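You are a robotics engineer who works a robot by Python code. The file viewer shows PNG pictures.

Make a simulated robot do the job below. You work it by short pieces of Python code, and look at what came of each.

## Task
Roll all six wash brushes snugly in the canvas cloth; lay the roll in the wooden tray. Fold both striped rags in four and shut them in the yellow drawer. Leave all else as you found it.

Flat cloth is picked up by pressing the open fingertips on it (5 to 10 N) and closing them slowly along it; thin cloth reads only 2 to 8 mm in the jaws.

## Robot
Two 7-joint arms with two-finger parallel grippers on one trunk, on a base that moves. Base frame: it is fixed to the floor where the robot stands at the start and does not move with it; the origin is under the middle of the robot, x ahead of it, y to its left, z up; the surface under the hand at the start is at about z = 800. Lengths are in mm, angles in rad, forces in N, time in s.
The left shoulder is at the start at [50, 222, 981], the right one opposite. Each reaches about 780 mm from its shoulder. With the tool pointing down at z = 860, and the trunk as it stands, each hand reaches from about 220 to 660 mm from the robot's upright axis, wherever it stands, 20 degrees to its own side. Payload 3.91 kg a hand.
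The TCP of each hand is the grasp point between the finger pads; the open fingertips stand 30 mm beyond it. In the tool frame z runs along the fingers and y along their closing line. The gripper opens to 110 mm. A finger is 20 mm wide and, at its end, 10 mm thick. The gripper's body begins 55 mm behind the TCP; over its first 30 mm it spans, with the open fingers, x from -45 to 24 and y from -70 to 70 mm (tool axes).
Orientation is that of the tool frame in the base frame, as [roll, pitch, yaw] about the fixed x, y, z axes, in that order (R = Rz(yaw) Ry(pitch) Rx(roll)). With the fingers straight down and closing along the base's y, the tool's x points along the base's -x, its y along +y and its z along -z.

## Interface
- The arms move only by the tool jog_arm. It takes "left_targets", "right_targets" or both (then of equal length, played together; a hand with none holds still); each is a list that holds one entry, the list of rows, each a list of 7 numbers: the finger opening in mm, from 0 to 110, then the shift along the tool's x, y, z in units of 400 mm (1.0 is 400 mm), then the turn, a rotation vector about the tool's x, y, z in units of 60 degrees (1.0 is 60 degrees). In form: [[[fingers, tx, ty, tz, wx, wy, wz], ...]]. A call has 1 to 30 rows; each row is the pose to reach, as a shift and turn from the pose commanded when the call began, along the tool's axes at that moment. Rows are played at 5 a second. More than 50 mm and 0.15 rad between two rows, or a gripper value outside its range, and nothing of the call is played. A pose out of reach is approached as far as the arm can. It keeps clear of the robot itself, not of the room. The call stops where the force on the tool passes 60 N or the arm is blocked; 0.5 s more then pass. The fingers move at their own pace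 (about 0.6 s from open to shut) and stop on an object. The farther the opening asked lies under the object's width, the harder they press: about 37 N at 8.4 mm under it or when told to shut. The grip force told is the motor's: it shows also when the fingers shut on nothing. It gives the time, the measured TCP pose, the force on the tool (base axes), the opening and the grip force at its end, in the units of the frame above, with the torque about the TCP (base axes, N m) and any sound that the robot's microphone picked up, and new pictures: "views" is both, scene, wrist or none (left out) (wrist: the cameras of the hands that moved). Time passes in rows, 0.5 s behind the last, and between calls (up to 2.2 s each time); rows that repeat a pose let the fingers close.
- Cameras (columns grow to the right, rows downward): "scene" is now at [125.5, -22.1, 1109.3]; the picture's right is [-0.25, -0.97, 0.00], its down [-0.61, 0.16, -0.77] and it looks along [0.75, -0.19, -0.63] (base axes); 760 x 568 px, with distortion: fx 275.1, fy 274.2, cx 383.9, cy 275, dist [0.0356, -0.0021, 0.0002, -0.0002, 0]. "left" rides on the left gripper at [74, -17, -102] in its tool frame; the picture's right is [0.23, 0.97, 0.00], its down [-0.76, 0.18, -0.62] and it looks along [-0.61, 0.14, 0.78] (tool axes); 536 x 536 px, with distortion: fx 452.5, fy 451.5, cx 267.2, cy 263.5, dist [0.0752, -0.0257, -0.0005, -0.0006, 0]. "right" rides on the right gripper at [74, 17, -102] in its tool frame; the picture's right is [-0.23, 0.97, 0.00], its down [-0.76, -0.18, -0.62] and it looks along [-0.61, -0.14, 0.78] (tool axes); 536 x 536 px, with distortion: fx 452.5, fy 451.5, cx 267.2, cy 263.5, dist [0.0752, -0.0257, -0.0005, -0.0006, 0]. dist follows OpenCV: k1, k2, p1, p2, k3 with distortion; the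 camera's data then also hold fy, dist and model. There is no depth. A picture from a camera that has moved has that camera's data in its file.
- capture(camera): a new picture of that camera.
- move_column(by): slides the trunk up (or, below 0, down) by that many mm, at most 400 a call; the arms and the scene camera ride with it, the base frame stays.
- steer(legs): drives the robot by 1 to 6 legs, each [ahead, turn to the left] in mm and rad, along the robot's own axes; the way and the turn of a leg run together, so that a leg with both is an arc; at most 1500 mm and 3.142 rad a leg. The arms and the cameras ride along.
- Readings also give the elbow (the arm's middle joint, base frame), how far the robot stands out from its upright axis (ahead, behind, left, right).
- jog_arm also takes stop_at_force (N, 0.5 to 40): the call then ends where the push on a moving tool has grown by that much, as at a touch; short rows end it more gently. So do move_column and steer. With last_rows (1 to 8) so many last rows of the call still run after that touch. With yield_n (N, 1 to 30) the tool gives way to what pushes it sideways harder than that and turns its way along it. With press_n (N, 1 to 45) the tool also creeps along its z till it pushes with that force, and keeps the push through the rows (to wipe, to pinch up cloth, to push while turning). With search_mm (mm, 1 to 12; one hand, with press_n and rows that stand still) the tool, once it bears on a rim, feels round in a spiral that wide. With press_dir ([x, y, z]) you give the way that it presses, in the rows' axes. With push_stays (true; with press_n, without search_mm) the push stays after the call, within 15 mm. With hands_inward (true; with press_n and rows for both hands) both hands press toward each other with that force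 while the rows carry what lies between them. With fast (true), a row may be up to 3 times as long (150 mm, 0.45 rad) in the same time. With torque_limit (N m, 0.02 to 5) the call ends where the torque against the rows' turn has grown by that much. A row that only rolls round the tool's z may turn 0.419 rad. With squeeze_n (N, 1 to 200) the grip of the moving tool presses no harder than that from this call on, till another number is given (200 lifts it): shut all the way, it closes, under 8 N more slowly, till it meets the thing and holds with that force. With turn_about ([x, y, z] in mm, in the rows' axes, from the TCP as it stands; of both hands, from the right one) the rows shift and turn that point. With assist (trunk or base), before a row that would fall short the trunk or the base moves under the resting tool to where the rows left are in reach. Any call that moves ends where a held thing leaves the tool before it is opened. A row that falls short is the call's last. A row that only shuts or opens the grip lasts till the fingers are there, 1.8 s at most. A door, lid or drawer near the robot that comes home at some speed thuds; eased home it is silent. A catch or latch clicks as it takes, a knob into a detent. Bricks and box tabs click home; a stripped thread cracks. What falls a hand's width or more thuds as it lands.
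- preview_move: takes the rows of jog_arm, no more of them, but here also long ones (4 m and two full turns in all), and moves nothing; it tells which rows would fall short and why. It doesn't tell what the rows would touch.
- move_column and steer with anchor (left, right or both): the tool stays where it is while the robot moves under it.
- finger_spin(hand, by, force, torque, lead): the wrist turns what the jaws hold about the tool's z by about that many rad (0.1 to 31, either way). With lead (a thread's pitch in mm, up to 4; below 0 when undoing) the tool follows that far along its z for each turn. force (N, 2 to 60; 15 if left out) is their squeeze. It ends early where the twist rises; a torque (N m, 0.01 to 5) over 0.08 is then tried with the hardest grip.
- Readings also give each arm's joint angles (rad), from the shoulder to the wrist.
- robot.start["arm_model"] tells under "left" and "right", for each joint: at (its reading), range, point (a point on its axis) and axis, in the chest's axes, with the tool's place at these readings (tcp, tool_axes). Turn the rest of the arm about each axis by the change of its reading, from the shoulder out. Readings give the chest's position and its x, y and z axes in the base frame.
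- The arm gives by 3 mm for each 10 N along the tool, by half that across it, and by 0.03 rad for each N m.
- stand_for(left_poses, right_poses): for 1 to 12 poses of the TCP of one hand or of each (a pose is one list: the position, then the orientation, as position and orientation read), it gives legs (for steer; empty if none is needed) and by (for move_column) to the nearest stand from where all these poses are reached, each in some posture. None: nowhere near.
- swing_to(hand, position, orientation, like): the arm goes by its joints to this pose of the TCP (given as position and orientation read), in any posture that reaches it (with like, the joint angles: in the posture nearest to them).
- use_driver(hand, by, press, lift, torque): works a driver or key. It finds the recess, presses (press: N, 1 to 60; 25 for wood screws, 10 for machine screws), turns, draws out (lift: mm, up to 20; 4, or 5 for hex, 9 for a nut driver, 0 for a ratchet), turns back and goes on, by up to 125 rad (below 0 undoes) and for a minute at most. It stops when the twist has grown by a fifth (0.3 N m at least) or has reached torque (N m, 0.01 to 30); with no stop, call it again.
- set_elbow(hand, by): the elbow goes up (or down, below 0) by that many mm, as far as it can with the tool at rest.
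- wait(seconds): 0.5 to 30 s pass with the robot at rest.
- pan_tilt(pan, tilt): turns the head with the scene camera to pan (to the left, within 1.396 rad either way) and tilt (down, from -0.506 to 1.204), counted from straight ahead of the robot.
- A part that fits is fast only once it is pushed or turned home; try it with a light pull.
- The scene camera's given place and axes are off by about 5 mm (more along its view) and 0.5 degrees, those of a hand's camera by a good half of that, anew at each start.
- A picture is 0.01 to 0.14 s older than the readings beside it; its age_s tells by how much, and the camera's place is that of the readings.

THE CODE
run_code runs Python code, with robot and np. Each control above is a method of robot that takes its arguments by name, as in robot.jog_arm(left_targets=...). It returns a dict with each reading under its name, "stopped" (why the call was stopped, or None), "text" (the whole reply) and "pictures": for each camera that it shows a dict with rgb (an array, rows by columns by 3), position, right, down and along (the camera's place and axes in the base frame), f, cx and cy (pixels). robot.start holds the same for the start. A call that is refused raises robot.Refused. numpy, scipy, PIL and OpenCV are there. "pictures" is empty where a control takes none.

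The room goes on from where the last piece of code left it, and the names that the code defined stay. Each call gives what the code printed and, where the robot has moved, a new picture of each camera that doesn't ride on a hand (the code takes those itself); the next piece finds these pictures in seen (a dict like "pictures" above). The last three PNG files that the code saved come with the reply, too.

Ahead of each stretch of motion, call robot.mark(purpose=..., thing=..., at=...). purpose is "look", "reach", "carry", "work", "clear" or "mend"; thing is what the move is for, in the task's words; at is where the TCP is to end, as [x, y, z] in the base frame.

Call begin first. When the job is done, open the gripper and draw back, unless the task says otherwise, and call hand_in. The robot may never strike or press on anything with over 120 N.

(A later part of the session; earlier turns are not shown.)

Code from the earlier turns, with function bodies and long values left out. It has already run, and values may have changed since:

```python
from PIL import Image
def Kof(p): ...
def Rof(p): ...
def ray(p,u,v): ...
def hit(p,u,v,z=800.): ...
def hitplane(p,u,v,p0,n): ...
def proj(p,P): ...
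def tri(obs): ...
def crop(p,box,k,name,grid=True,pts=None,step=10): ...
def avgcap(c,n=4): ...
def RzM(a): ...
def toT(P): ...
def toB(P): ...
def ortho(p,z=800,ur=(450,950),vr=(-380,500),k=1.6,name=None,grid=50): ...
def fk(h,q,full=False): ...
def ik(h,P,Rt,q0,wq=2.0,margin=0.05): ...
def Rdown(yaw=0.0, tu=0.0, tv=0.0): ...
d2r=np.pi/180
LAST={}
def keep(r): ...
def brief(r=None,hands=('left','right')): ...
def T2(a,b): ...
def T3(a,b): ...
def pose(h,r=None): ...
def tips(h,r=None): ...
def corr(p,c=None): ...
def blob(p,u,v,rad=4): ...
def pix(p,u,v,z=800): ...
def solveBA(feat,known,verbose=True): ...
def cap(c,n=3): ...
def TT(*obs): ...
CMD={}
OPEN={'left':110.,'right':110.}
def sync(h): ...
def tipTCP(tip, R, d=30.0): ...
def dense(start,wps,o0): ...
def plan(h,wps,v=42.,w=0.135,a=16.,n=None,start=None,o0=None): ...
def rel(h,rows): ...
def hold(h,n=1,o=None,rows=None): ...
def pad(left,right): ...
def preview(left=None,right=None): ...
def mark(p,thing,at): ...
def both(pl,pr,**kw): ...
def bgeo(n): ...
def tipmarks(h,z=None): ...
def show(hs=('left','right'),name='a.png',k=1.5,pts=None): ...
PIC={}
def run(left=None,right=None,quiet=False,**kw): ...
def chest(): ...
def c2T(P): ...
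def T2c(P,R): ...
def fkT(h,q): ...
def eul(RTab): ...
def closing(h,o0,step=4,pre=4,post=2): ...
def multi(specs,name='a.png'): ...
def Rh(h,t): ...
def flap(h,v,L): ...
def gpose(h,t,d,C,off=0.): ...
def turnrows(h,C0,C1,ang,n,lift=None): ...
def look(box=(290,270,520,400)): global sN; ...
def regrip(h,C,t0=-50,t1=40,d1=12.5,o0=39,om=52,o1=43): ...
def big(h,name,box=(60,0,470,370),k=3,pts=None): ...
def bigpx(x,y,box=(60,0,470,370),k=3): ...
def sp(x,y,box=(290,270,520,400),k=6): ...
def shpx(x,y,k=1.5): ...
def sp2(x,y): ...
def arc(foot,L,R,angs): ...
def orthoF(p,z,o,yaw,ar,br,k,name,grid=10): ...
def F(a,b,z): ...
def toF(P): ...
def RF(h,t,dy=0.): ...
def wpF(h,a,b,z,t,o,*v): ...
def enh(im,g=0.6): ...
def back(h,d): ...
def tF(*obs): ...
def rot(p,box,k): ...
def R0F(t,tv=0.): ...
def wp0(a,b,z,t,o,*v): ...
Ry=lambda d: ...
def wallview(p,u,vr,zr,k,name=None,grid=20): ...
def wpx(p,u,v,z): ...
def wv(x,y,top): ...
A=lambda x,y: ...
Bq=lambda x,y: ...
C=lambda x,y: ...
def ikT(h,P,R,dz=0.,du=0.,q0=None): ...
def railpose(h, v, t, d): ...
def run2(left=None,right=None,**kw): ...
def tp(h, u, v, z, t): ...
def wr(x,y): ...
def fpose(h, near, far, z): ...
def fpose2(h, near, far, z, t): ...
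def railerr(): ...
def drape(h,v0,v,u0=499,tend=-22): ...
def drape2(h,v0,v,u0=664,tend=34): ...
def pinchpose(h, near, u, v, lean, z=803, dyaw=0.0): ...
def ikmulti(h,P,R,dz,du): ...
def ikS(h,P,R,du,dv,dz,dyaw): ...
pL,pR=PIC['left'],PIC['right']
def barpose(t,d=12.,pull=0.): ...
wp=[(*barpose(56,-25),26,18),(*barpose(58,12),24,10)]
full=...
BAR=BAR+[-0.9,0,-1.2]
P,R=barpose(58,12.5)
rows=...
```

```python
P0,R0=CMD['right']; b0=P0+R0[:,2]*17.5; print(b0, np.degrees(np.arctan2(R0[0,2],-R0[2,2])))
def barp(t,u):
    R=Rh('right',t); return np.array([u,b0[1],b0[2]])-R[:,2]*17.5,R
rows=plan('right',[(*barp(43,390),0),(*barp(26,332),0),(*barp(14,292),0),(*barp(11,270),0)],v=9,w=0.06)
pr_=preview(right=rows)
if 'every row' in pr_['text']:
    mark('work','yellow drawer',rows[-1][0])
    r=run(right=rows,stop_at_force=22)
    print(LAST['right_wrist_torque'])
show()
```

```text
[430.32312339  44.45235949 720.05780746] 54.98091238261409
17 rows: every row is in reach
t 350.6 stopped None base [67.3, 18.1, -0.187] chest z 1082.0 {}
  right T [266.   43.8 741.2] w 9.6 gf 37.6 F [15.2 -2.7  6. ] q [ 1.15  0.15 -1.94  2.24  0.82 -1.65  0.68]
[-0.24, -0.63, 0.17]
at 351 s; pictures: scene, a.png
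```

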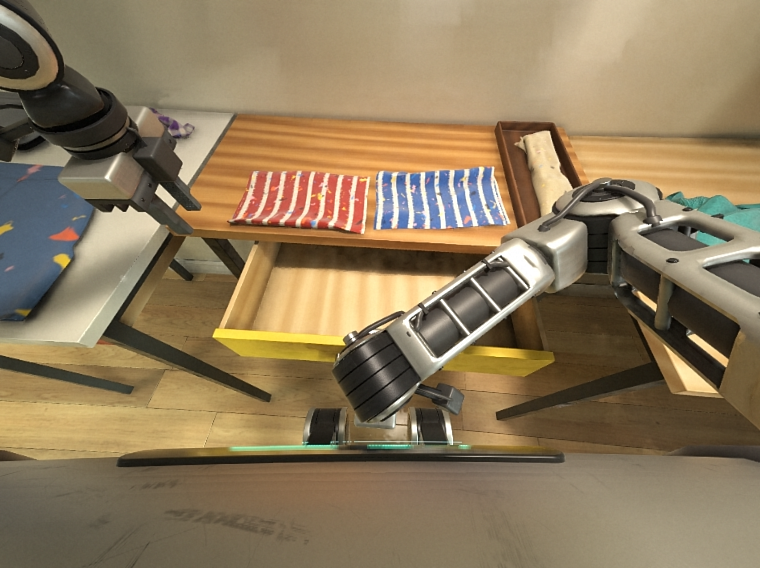

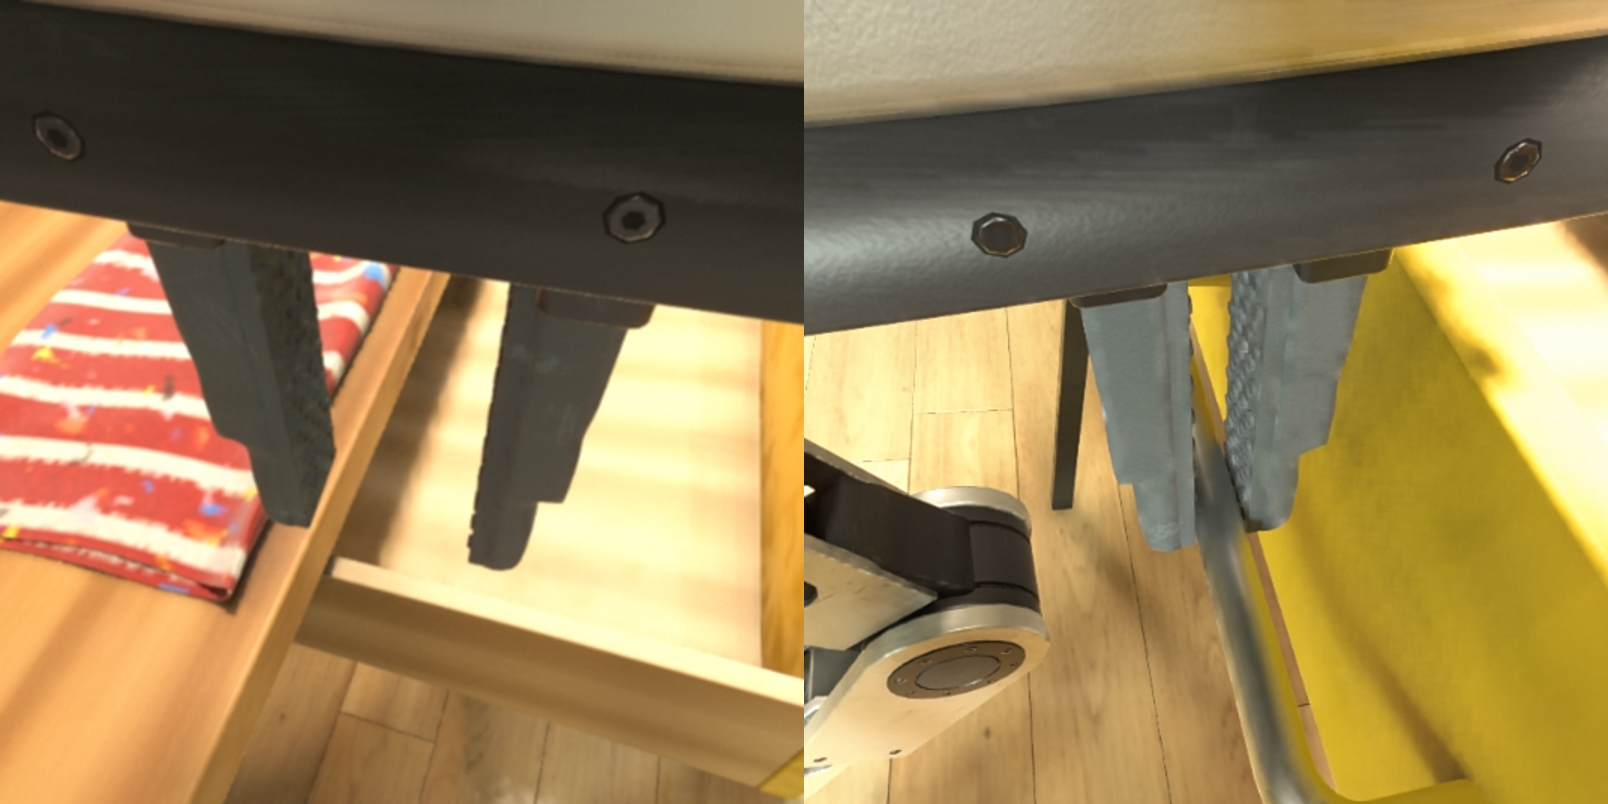

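```python
sD=cap('scene'); pL=PIC['left']
ortho(sD,802,(470,720),(-200,380),3,'c.png',20)
crop(sD,(200,220,570,390),4,'b.png')
# the floor's edge at the front panel in the left hand's picture
for z in (670,675,680,685,690):
    print(z,toT(hit(pL,*shpx(761,660),z)).round(1),toT(hit(pL,*shpx(763,330),z)).round(1), 'scene left floor edge',toT(hit(sD,262,300,z)).round(1))
for z in (750,760,770): print(z,'side top',toT(hit(pL,*shpx(600,620),z)).round(1),toT(hit(pL,*shpx(600,648),z)).round(1),toT(hit(sD,232,300,z)).round(1))
print('panel top',[toT(hit(sD,x,y,773)).round(1) for x,y in ((216,329),(213,337),(553,351),(555,360))])
```

```text
670 [311.1 253.  670. ] [308.8  28.3 670. ] scene left floor edge [415.6 301.8 670. ]
675 [312.4 255.3 675. ] [310.2  34.  675. ] scene left floor edge [413.2 299.2 675. ]
680 [313.8 257.6 680. ] [311.6  39.6 680. ] scene left floor edge [410.8 296.6 680. ]
685 [315.1 259.9 685. ] [312.9  45.3 685. ] scene left floor edge [408.4 294.  685. ]
690 [316.4 262.2 690. ] [314.3  50.9 690. ] scene left floor edge [406.1 291.4 690. ]
750 side top [386.5 290.6 750. ] [385.2 301.1 750. ] [374.1 311.5 750. ]
760 side top [387.1 295.2 760. ] [385.8 305.3 760. ] [369.4 305.1 760. ]
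770 side top [387.6 299.7 770. ] [386.4 309.4 770. ] [364.8 298.7 770. ]
panel top [array([312.6, 302.7, 773. ]), array([299.8, 302. , 773. ]), array([ 314.6, -210.7,  773. ]), array([ 301.3, -210. ,  773. ])]
at 351 s; pictures: c.png, b.png
```

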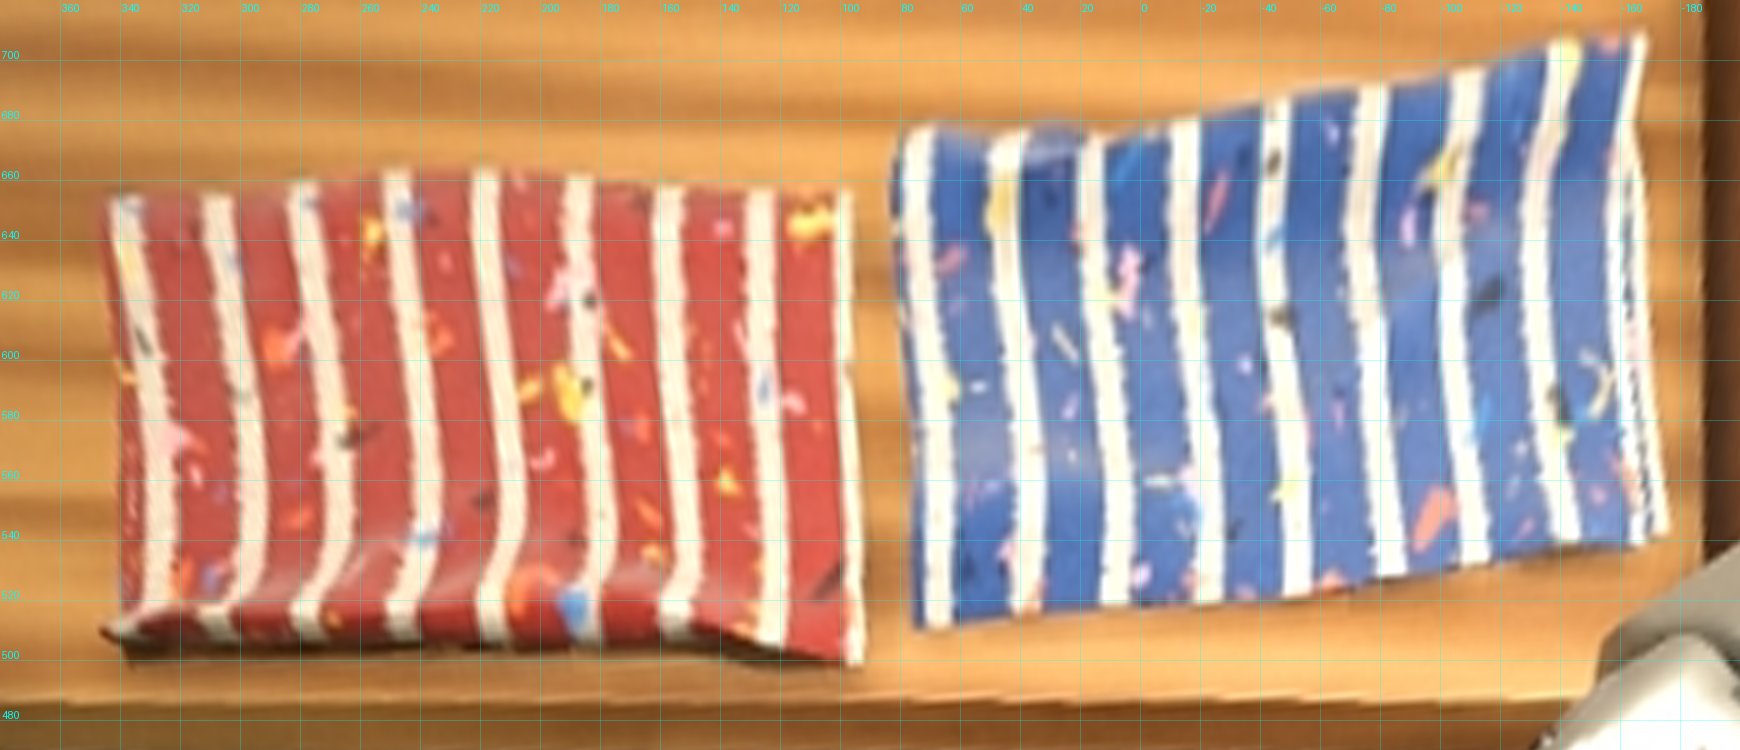

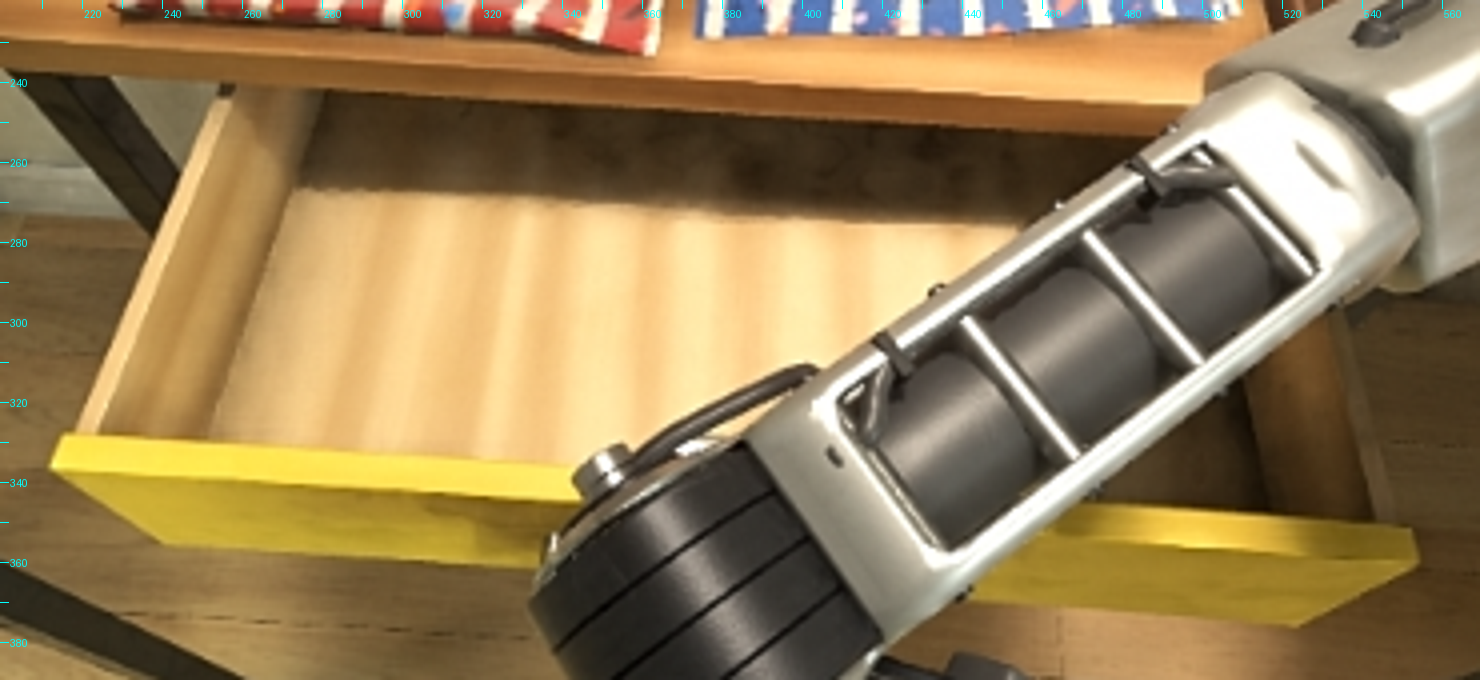

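```python
sync('right'); Pr,Rr=CMD['right']
BN=(543,-47); BF=(655,-42); by=np.arctan2(BF[1]-BN[1],BF[0]-BN[0])
def pinchpose(h,near,u,v,lean,z=803,dyaw=0.):
    R=RzM(dyaw)@Rdown((0. if near else np.pi),(lean if near else -lean)*d2r)
    return tipTCP(np.array([u,v,z],float),R),R
for ln,lf in ((4,4),(8,4),(8,7)):
    pr=[(Pr-Rr[:,2]*22+[1,0,0],Rr,20,10),(*tp('right',285,35,790,8),24,30),(tipTCP([380,-20,860],Rdown(np.pi*0.62)),Rdown(np.pi*0.62),36),(tipTCP([560,-70,875],Rdown(np.pi*0.88)),Rdown(np.pi*0.88),36),(*pinchpose('right',False,BF[0],BF[1],lf,850,by),36,25),(*pinchpose('right',False,*BF,lf,822,by),36,12)]
    pl=[(tipTCP([455,250,875],Rdown(-1.05,0.1)),Rdown(-1.05,0.1),36,22),(tipTCP([500,110,868],Rdown(-0.45,0.12)),Rdown(-0.45,0.12),36,26),(*pinchpose('left',True,BN[0]-6,BN[1]+15,ln,848,by),36,25),(*pinchpose('left',True,*BN,ln,822,by),36,12)]
    OPEN['right']=20
    L,R_=both(pl,pr); OPEN['right']=0
    R_=hold('right',1,20)+R_; L=hold('left',1)+L
    print(ln,lf,[int(np.linalg.norm(a[0]-b[0])) for a,b in zip(L,R_)]); preview(L,R_)
```

```text
4 4 [376, 368, 356, 342, 322, 303, 285, 271, 258, 244, 231, 219, 206, 194, 181, 167, 153, 138, 127, 119, 118, 122, 119, 117, 116]
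25 rows: every row is in reach
8 4 [376, 368, 356, 342, 322, 303, 285, 271, 258, 244, 231, 219, 207, 194, 181, 168, 153, 139, 128, 120, 119, 124, 121, 119, 118]
25 rows: every row is in reach
8 7 [376, 368, 356, 341, 322, 303, 285, 271, 258, 244, 232, 219, 207, 195, 182, 168, 154, 140, 129, 122, 121, 125, 122, 120, 119]
25 rows: every row is in reach
at 351 s; pictures: scene
```

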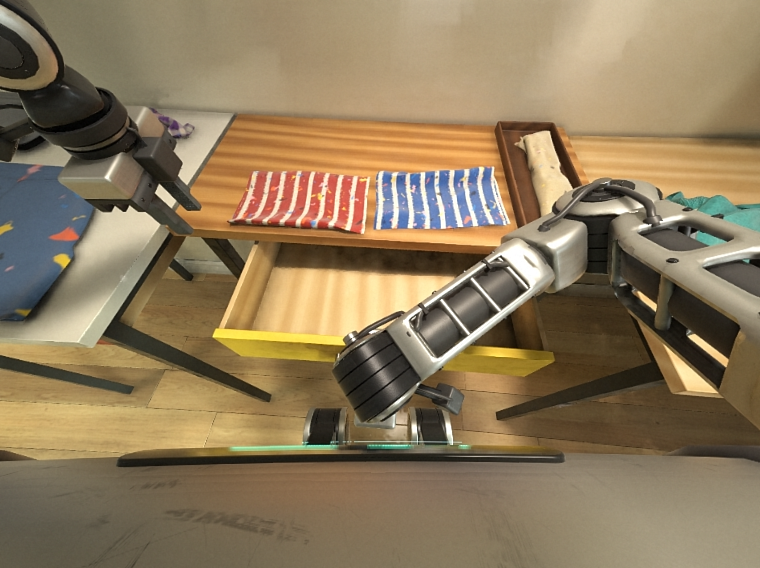

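```python
LN,LF=7,4
pr=[(Pr-Rr[:,2]*22+[1,0,0],Rr,20,10),(*tp('right',266,42,783,8),20,28),(tipTCP([310,20,835],Rdown(np.pi*0.55)),Rdown(np.pi*0.55),30),(tipTCP([420,-30,868],Rdown(np.pi*0.68)),Rdown(np.pi*0.68),36),(tipTCP([590,-60,872],Rdown(np.pi*0.92)),Rdown(np.pi*0.92),36),(*pinchpose('right',False,BF[0],BF[1],LF,850,by),36,25),(*pinchpose('right',False,*BF,LF,822,by),36,12)]
pl=[(tipTCP([445,250,875],Rdown(-1.05,0.1)),Rdown(-1.05,0.1),36,22),(tipTCP([470,100,868],Rdown(-0.4,0.12)),Rdown(-0.4,0.12),36,26),(*pinchpose('left',True,BN[0]-28,BN[1]+20,LN,848,by),36,25),(*pinchpose('left',True,*BN,LN,822,by),36,12)]
OPEN['right']=20
L,R_=both(pl,pr); OPEN['right']=0
R_=hold('right',1,20)+R_; L=hold('left',1)+L
print([int(np.linalg.norm(a[0]-b[0])) for a,b in zip(L,R_)]); print([tuple((p+R[:,2]*30)[[0,2]].round().astype(int).tolist()) for p,R,o in R_[:12]])
pr_=preview(L,R_)
if 'every row' in pr_['text']:
    mark('reach','blue striped rag',R_[-1][0])
    r=run(left=L,right=R_)
show(pts=np.array([[*BN,802],[*BF,802]])); sN=cap('scene'); crop(sN,(340,60,540,260),6,'b.png')
```

```text
[376, 368, 355, 341, 324, 306, 286, 264, 246, 232, 219, 205, 191, 179, 169, 161, 157, 152, 146, 140, 136, 138, 138, 130, 122, 117]
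[(272, 712), (270, 720), (269, 729), (268, 739), (267, 760), (266, 784), (279, 810), (305, 832), (335, 847), (367, 859), (399, 866), (430, 868)]
26 rows: every row is in reach
  resync right 17.1 0.034
t 356.9 stopped None base [67.3, 18.1, -0.187] chest z 1081.7 {}
  left T [540.1 -46.9 851.3] w 36.0 gf 0.0 F [1.8 0.9 1.9] q [ 1.54 -0.19 -1.69  1.05  1.49 -1.42  1.22]
  right T [652.8 -43.5 835.4] w 35.6 gf 0.1 F [-1.1 -0.8  1.1] q [ 1.43  0.15 -1.46  0.65  1.47 -1.6  -2.61]
at 357 s; pictures: scene, a.png, b.png
```

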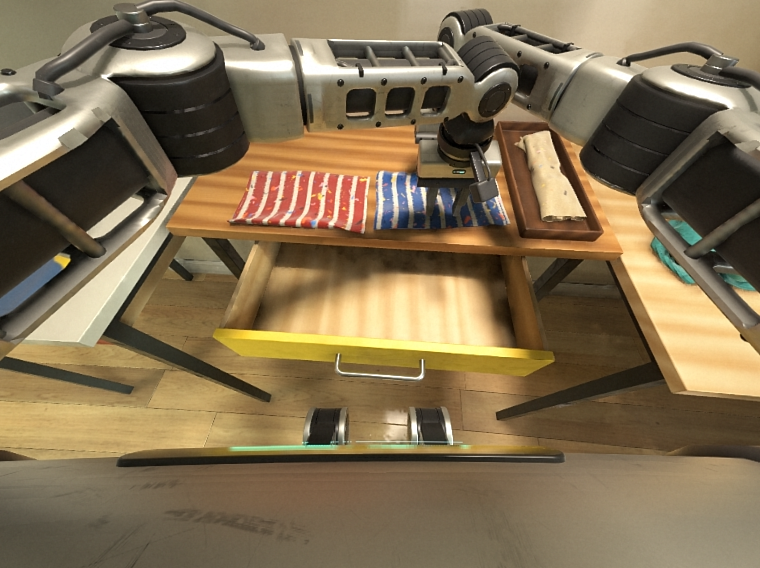

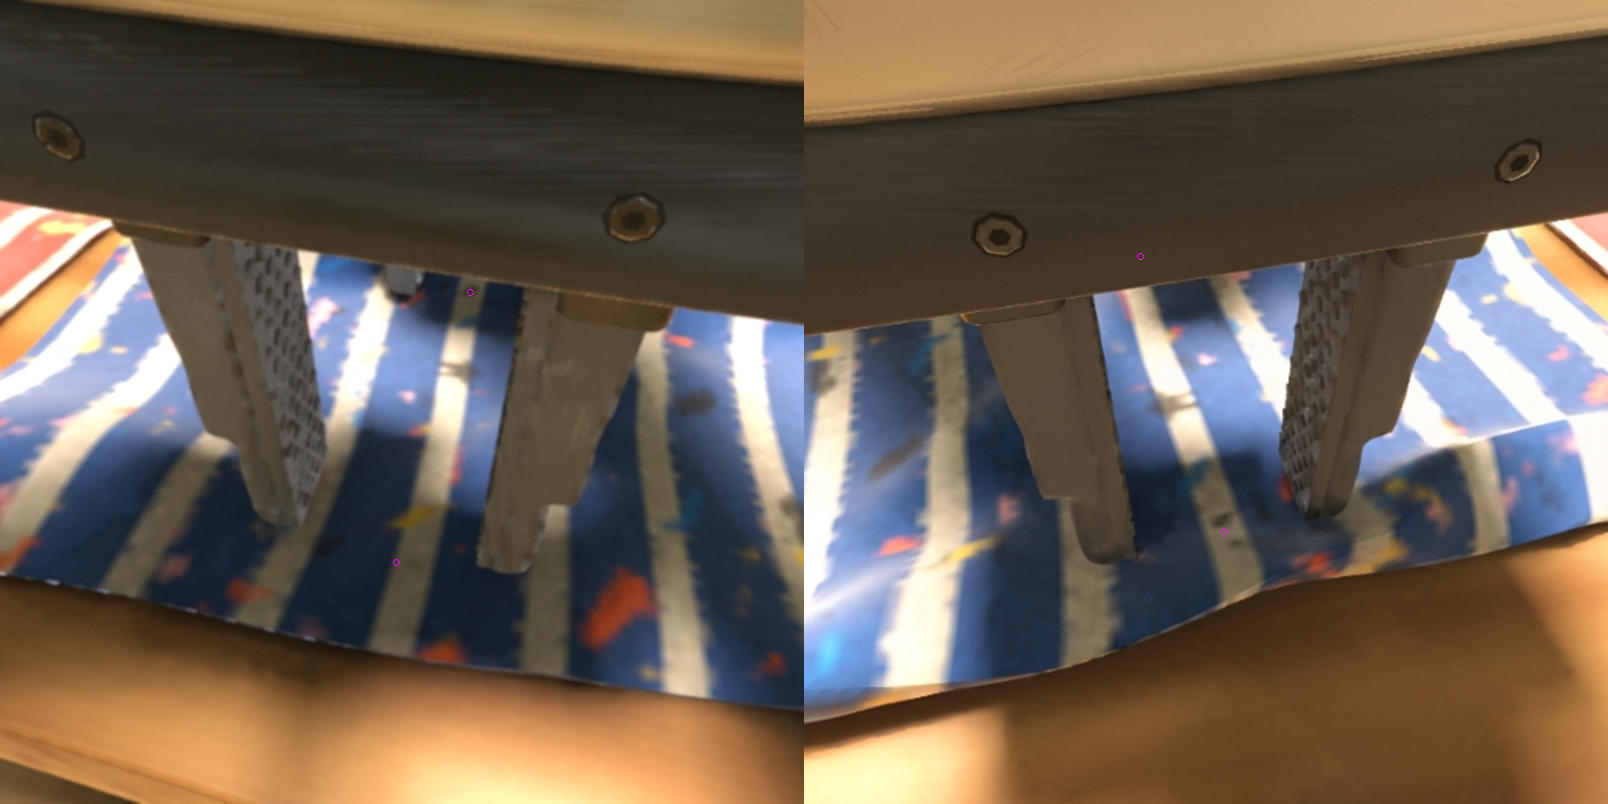

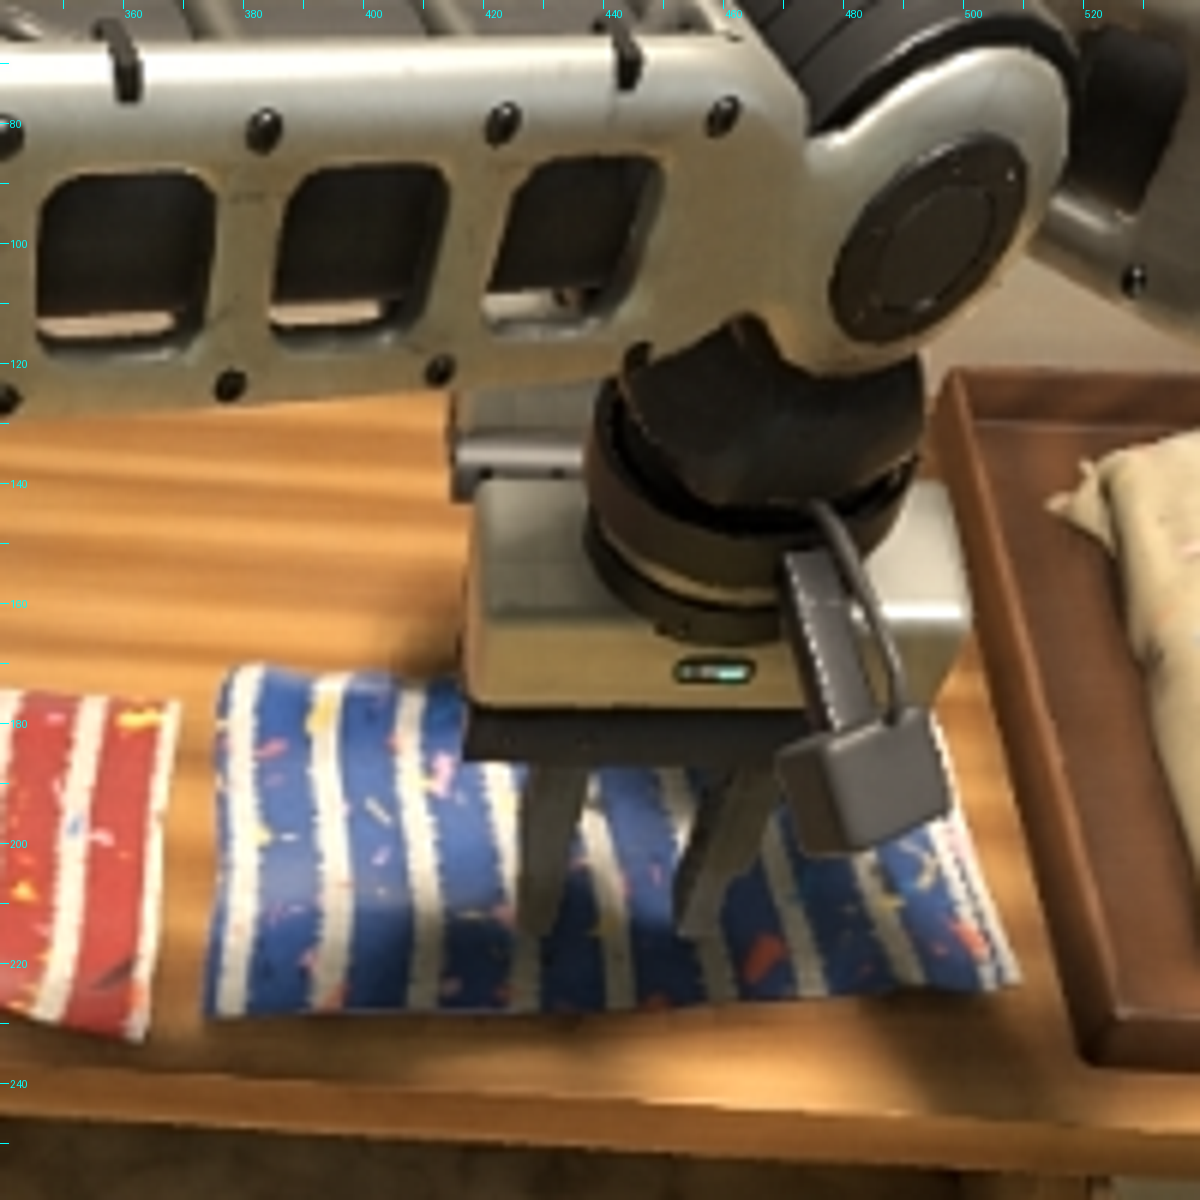

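```python
sync('left'); sync('right')
L,R_=both([(*pinchpose('left',True,*BN,LN,805.5,by),36,9)],[(*pinchpose('right',False,*BF,LF,805,by),36,9)])
mark('reach','blue striped rag',L[-1][0])
r=run(left=L,right=R_)
r=run(left=closing('left',36),right=closing('right',36),press_n=7,squeeze_n=20)
show(); sN=cap('scene'); crop(sN,(340,120,540,260),6,'b.png')
```

```text
t 357.8 stopped None base [67.3, 18.1, -0.187] chest z 1081.7 {}
  left T [539.  -47.3 835.8] w 36.0 gf 0.1 F [1.7 0.1 3. ] q [ 1.52 -0.19 -1.7   1.04  1.47 -1.4   1.22]
  right T [657.5 -42.7 835.2] w 35.6 gf 0.0 F [-1.  -1.4  1.2] q [ 1.43  0.15 -1.46  0.66  1.46 -1.58 -2.6 ]
  resync left 1.8 0.007
  resync right 2.9 0.003
t 361.9 stopped None base [67.3, 18.1, -0.187] chest z 1081.7 {}
  left T [539.2 -48.  833.7] w 2.5 gf 18.7 F [0.1 1.7 7.4] q [ 1.51 -0.19 -1.7   1.04  1.46 -1.39  1.22]
  right T [657.  -41.4 832.1] w 2.2 gf 18.9 F [-2.1  0.3  6.7] q [ 1.42  0.14 -1.46  0.66  1.45 -1.57 -2.6 ]
at 362 s; pictures: scene, a.png, b.png
```

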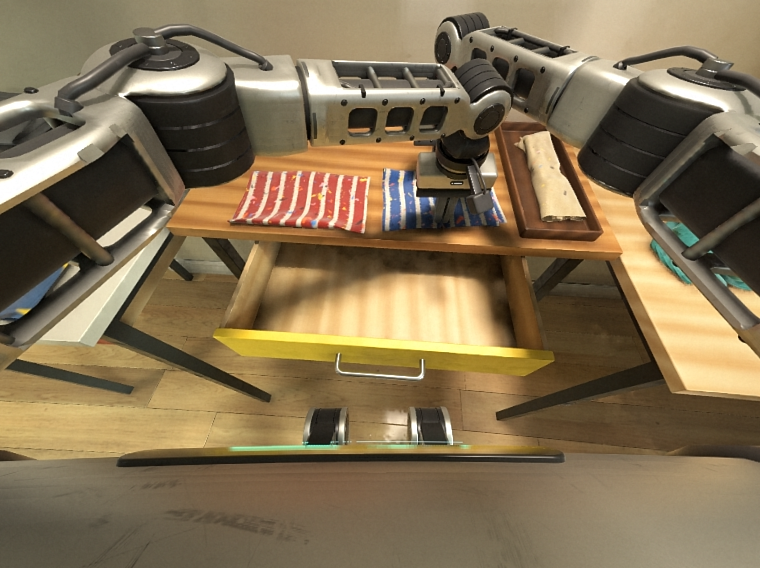

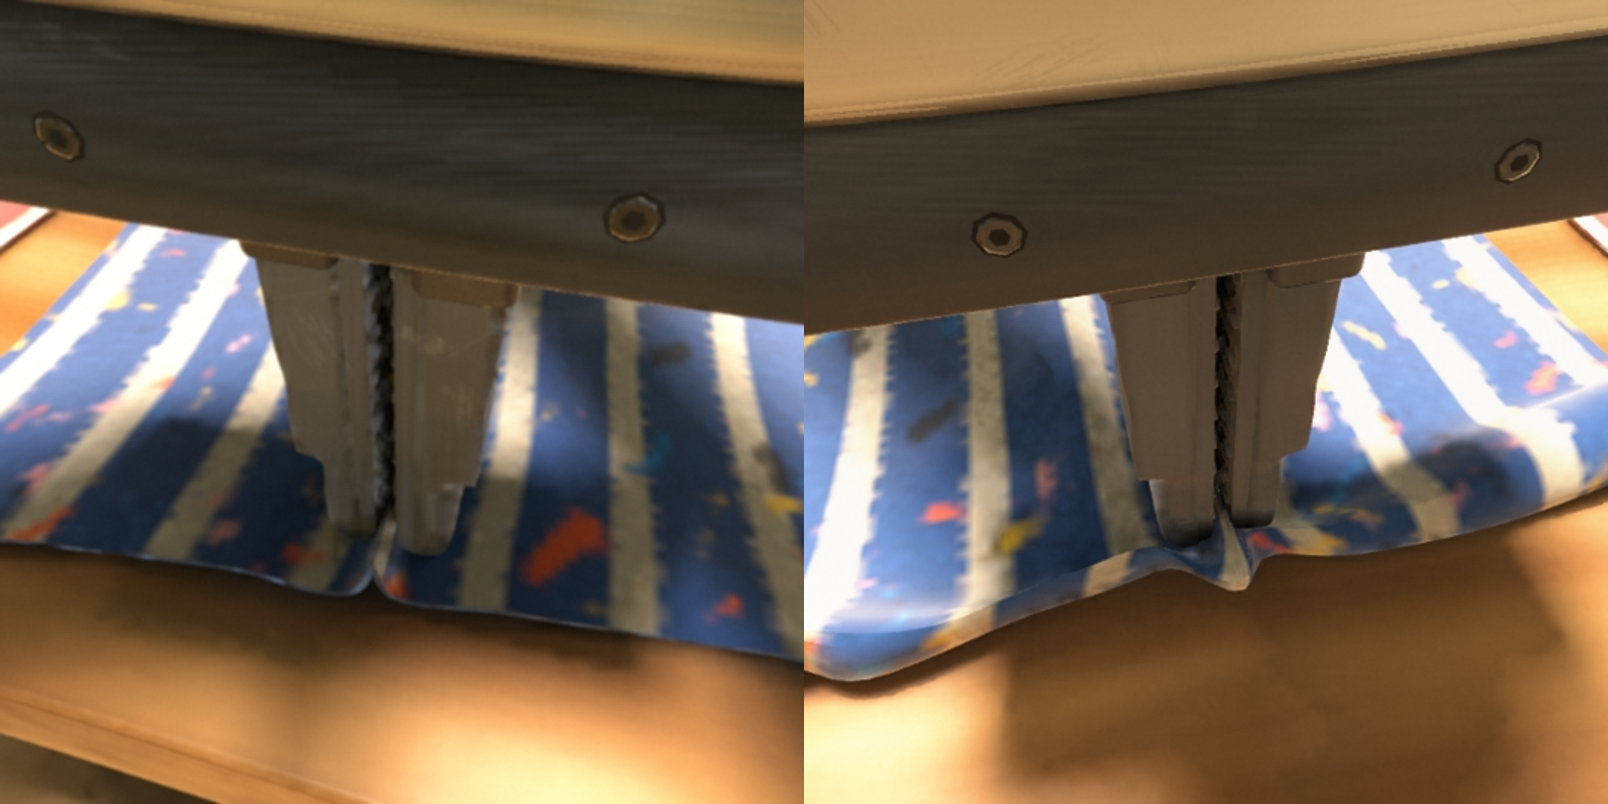

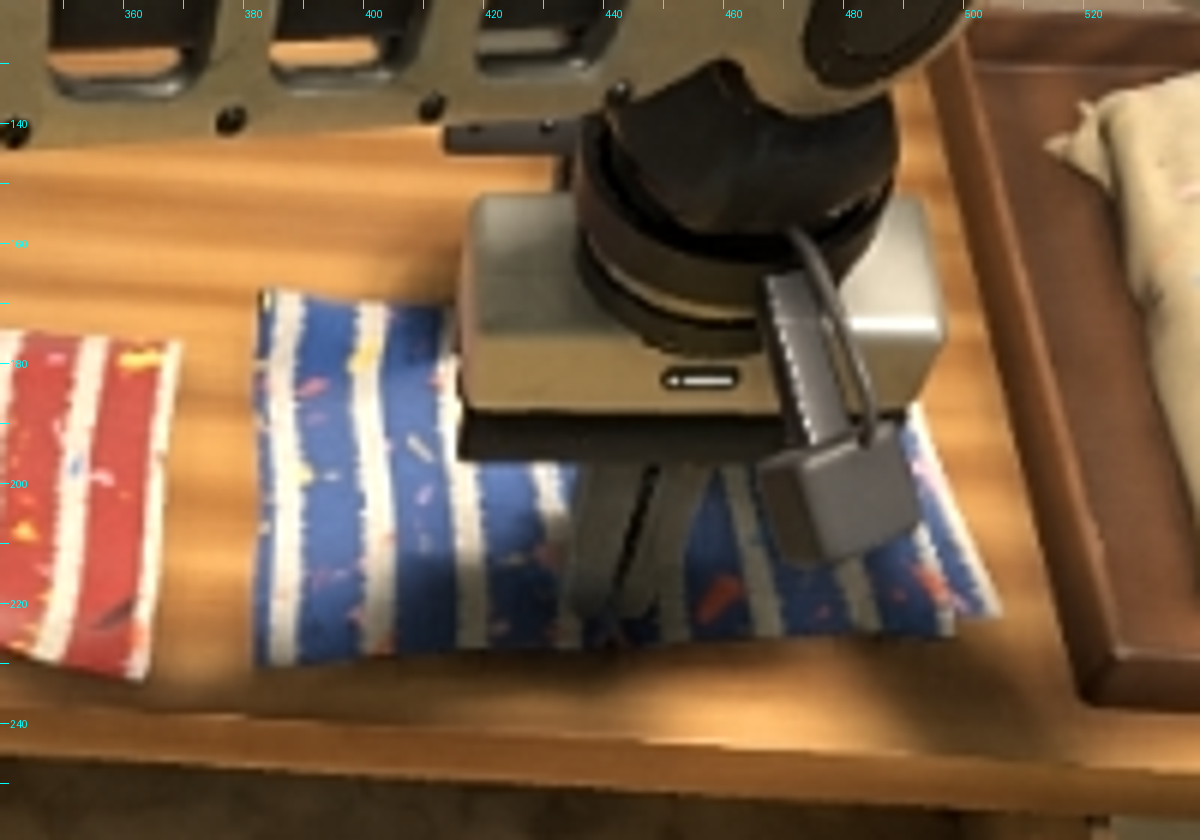

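```python
def zoomw(h,box,k=4,g=0.6):
    im=np.rot90(PIC[h]['rgb'],2).astype(float)/255; x0,y0,x1,y1=[int(b/1.5) for b in box]
    c=(im[y0:y1,x0:x1]**g*255).astype(np.uint8)
    return np.array(Image.fromarray(c).resize((c.shape[1]*k,c.shape[0]*k),Image.BICUBIC))
Image.fromarray(np.vstack([zoomw('left',(150,470,630,660),5),zoomw('right',(180,470,660,660),5)])).save('a.png')
ortho(sN,802,(490,720),(-200,110),4,'c.png',20)
```

```text
at 362 s; pictures: a.png, c.png
```

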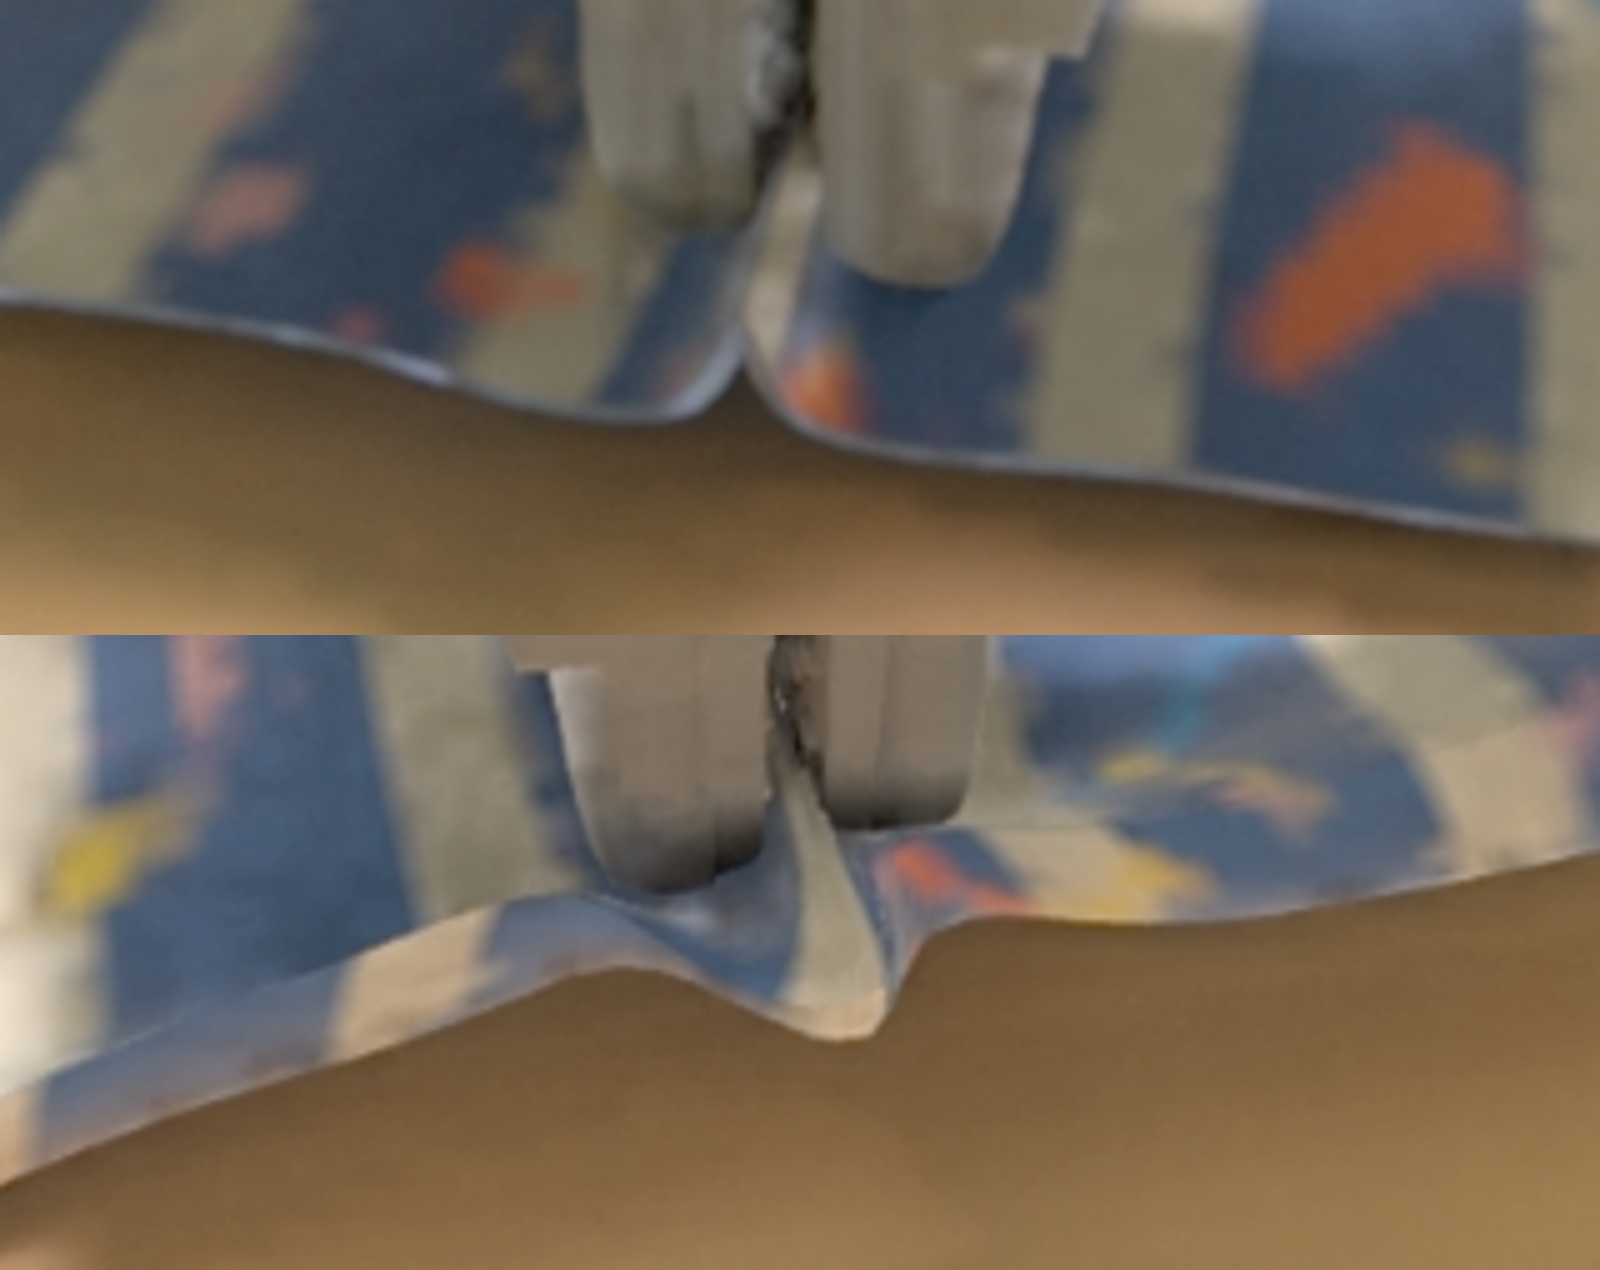

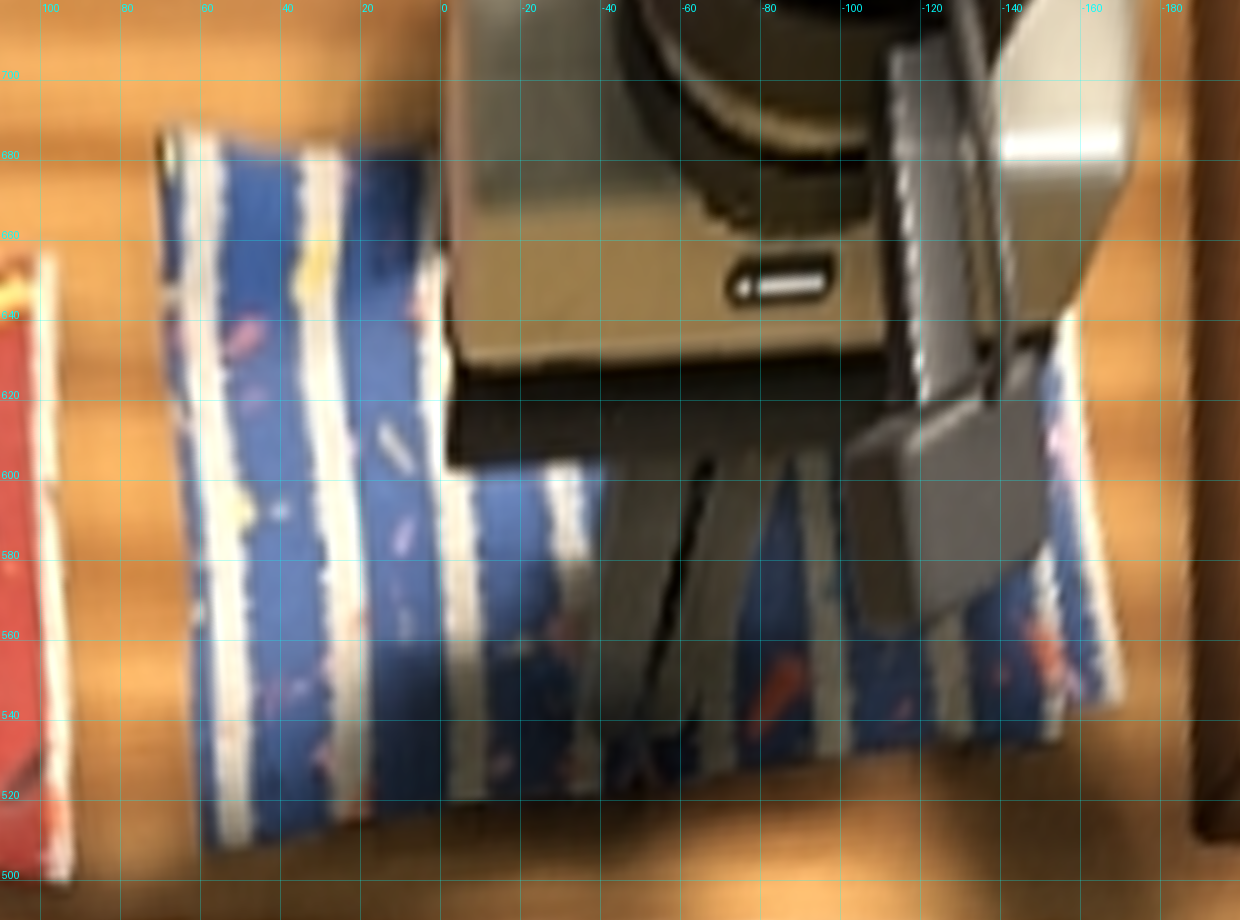

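```python
mark('mend','blue striped rag',CMD['left'][0])
os_=[8,12,16,20,24,28,32,35]
r=run(left=[(*CMD['left'],o) for o in os_],right=[(*CMD['right'],o) for o in os_],press_n=6)
sN=cap('scene'); ortho(sN,802,(490,720),(-200,110),4,'c.png',20); show()
```

```text
resync left 0.3 0.002
  resync right 0.2 0.003
t 364.3 stopped None base [67.2, 18.1, -0.187] chest z 1081.8 {}
  left T [538.9 -48.  833.8] w 35.3 gf 0.1 F [0.7 0.4 6.9] q [ 1.5  -0.19 -1.7   1.04  1.46 -1.39  1.22]
  right T [657.  -41.2 832.1] w 34.4 gf 0.2 F [-2.5  0.4  7.1] q [ 1.42  0.14 -1.45  0.66  1.44 -1.57 -2.6 ]
at 364 s; pictures: scene, c.png, a.png
```

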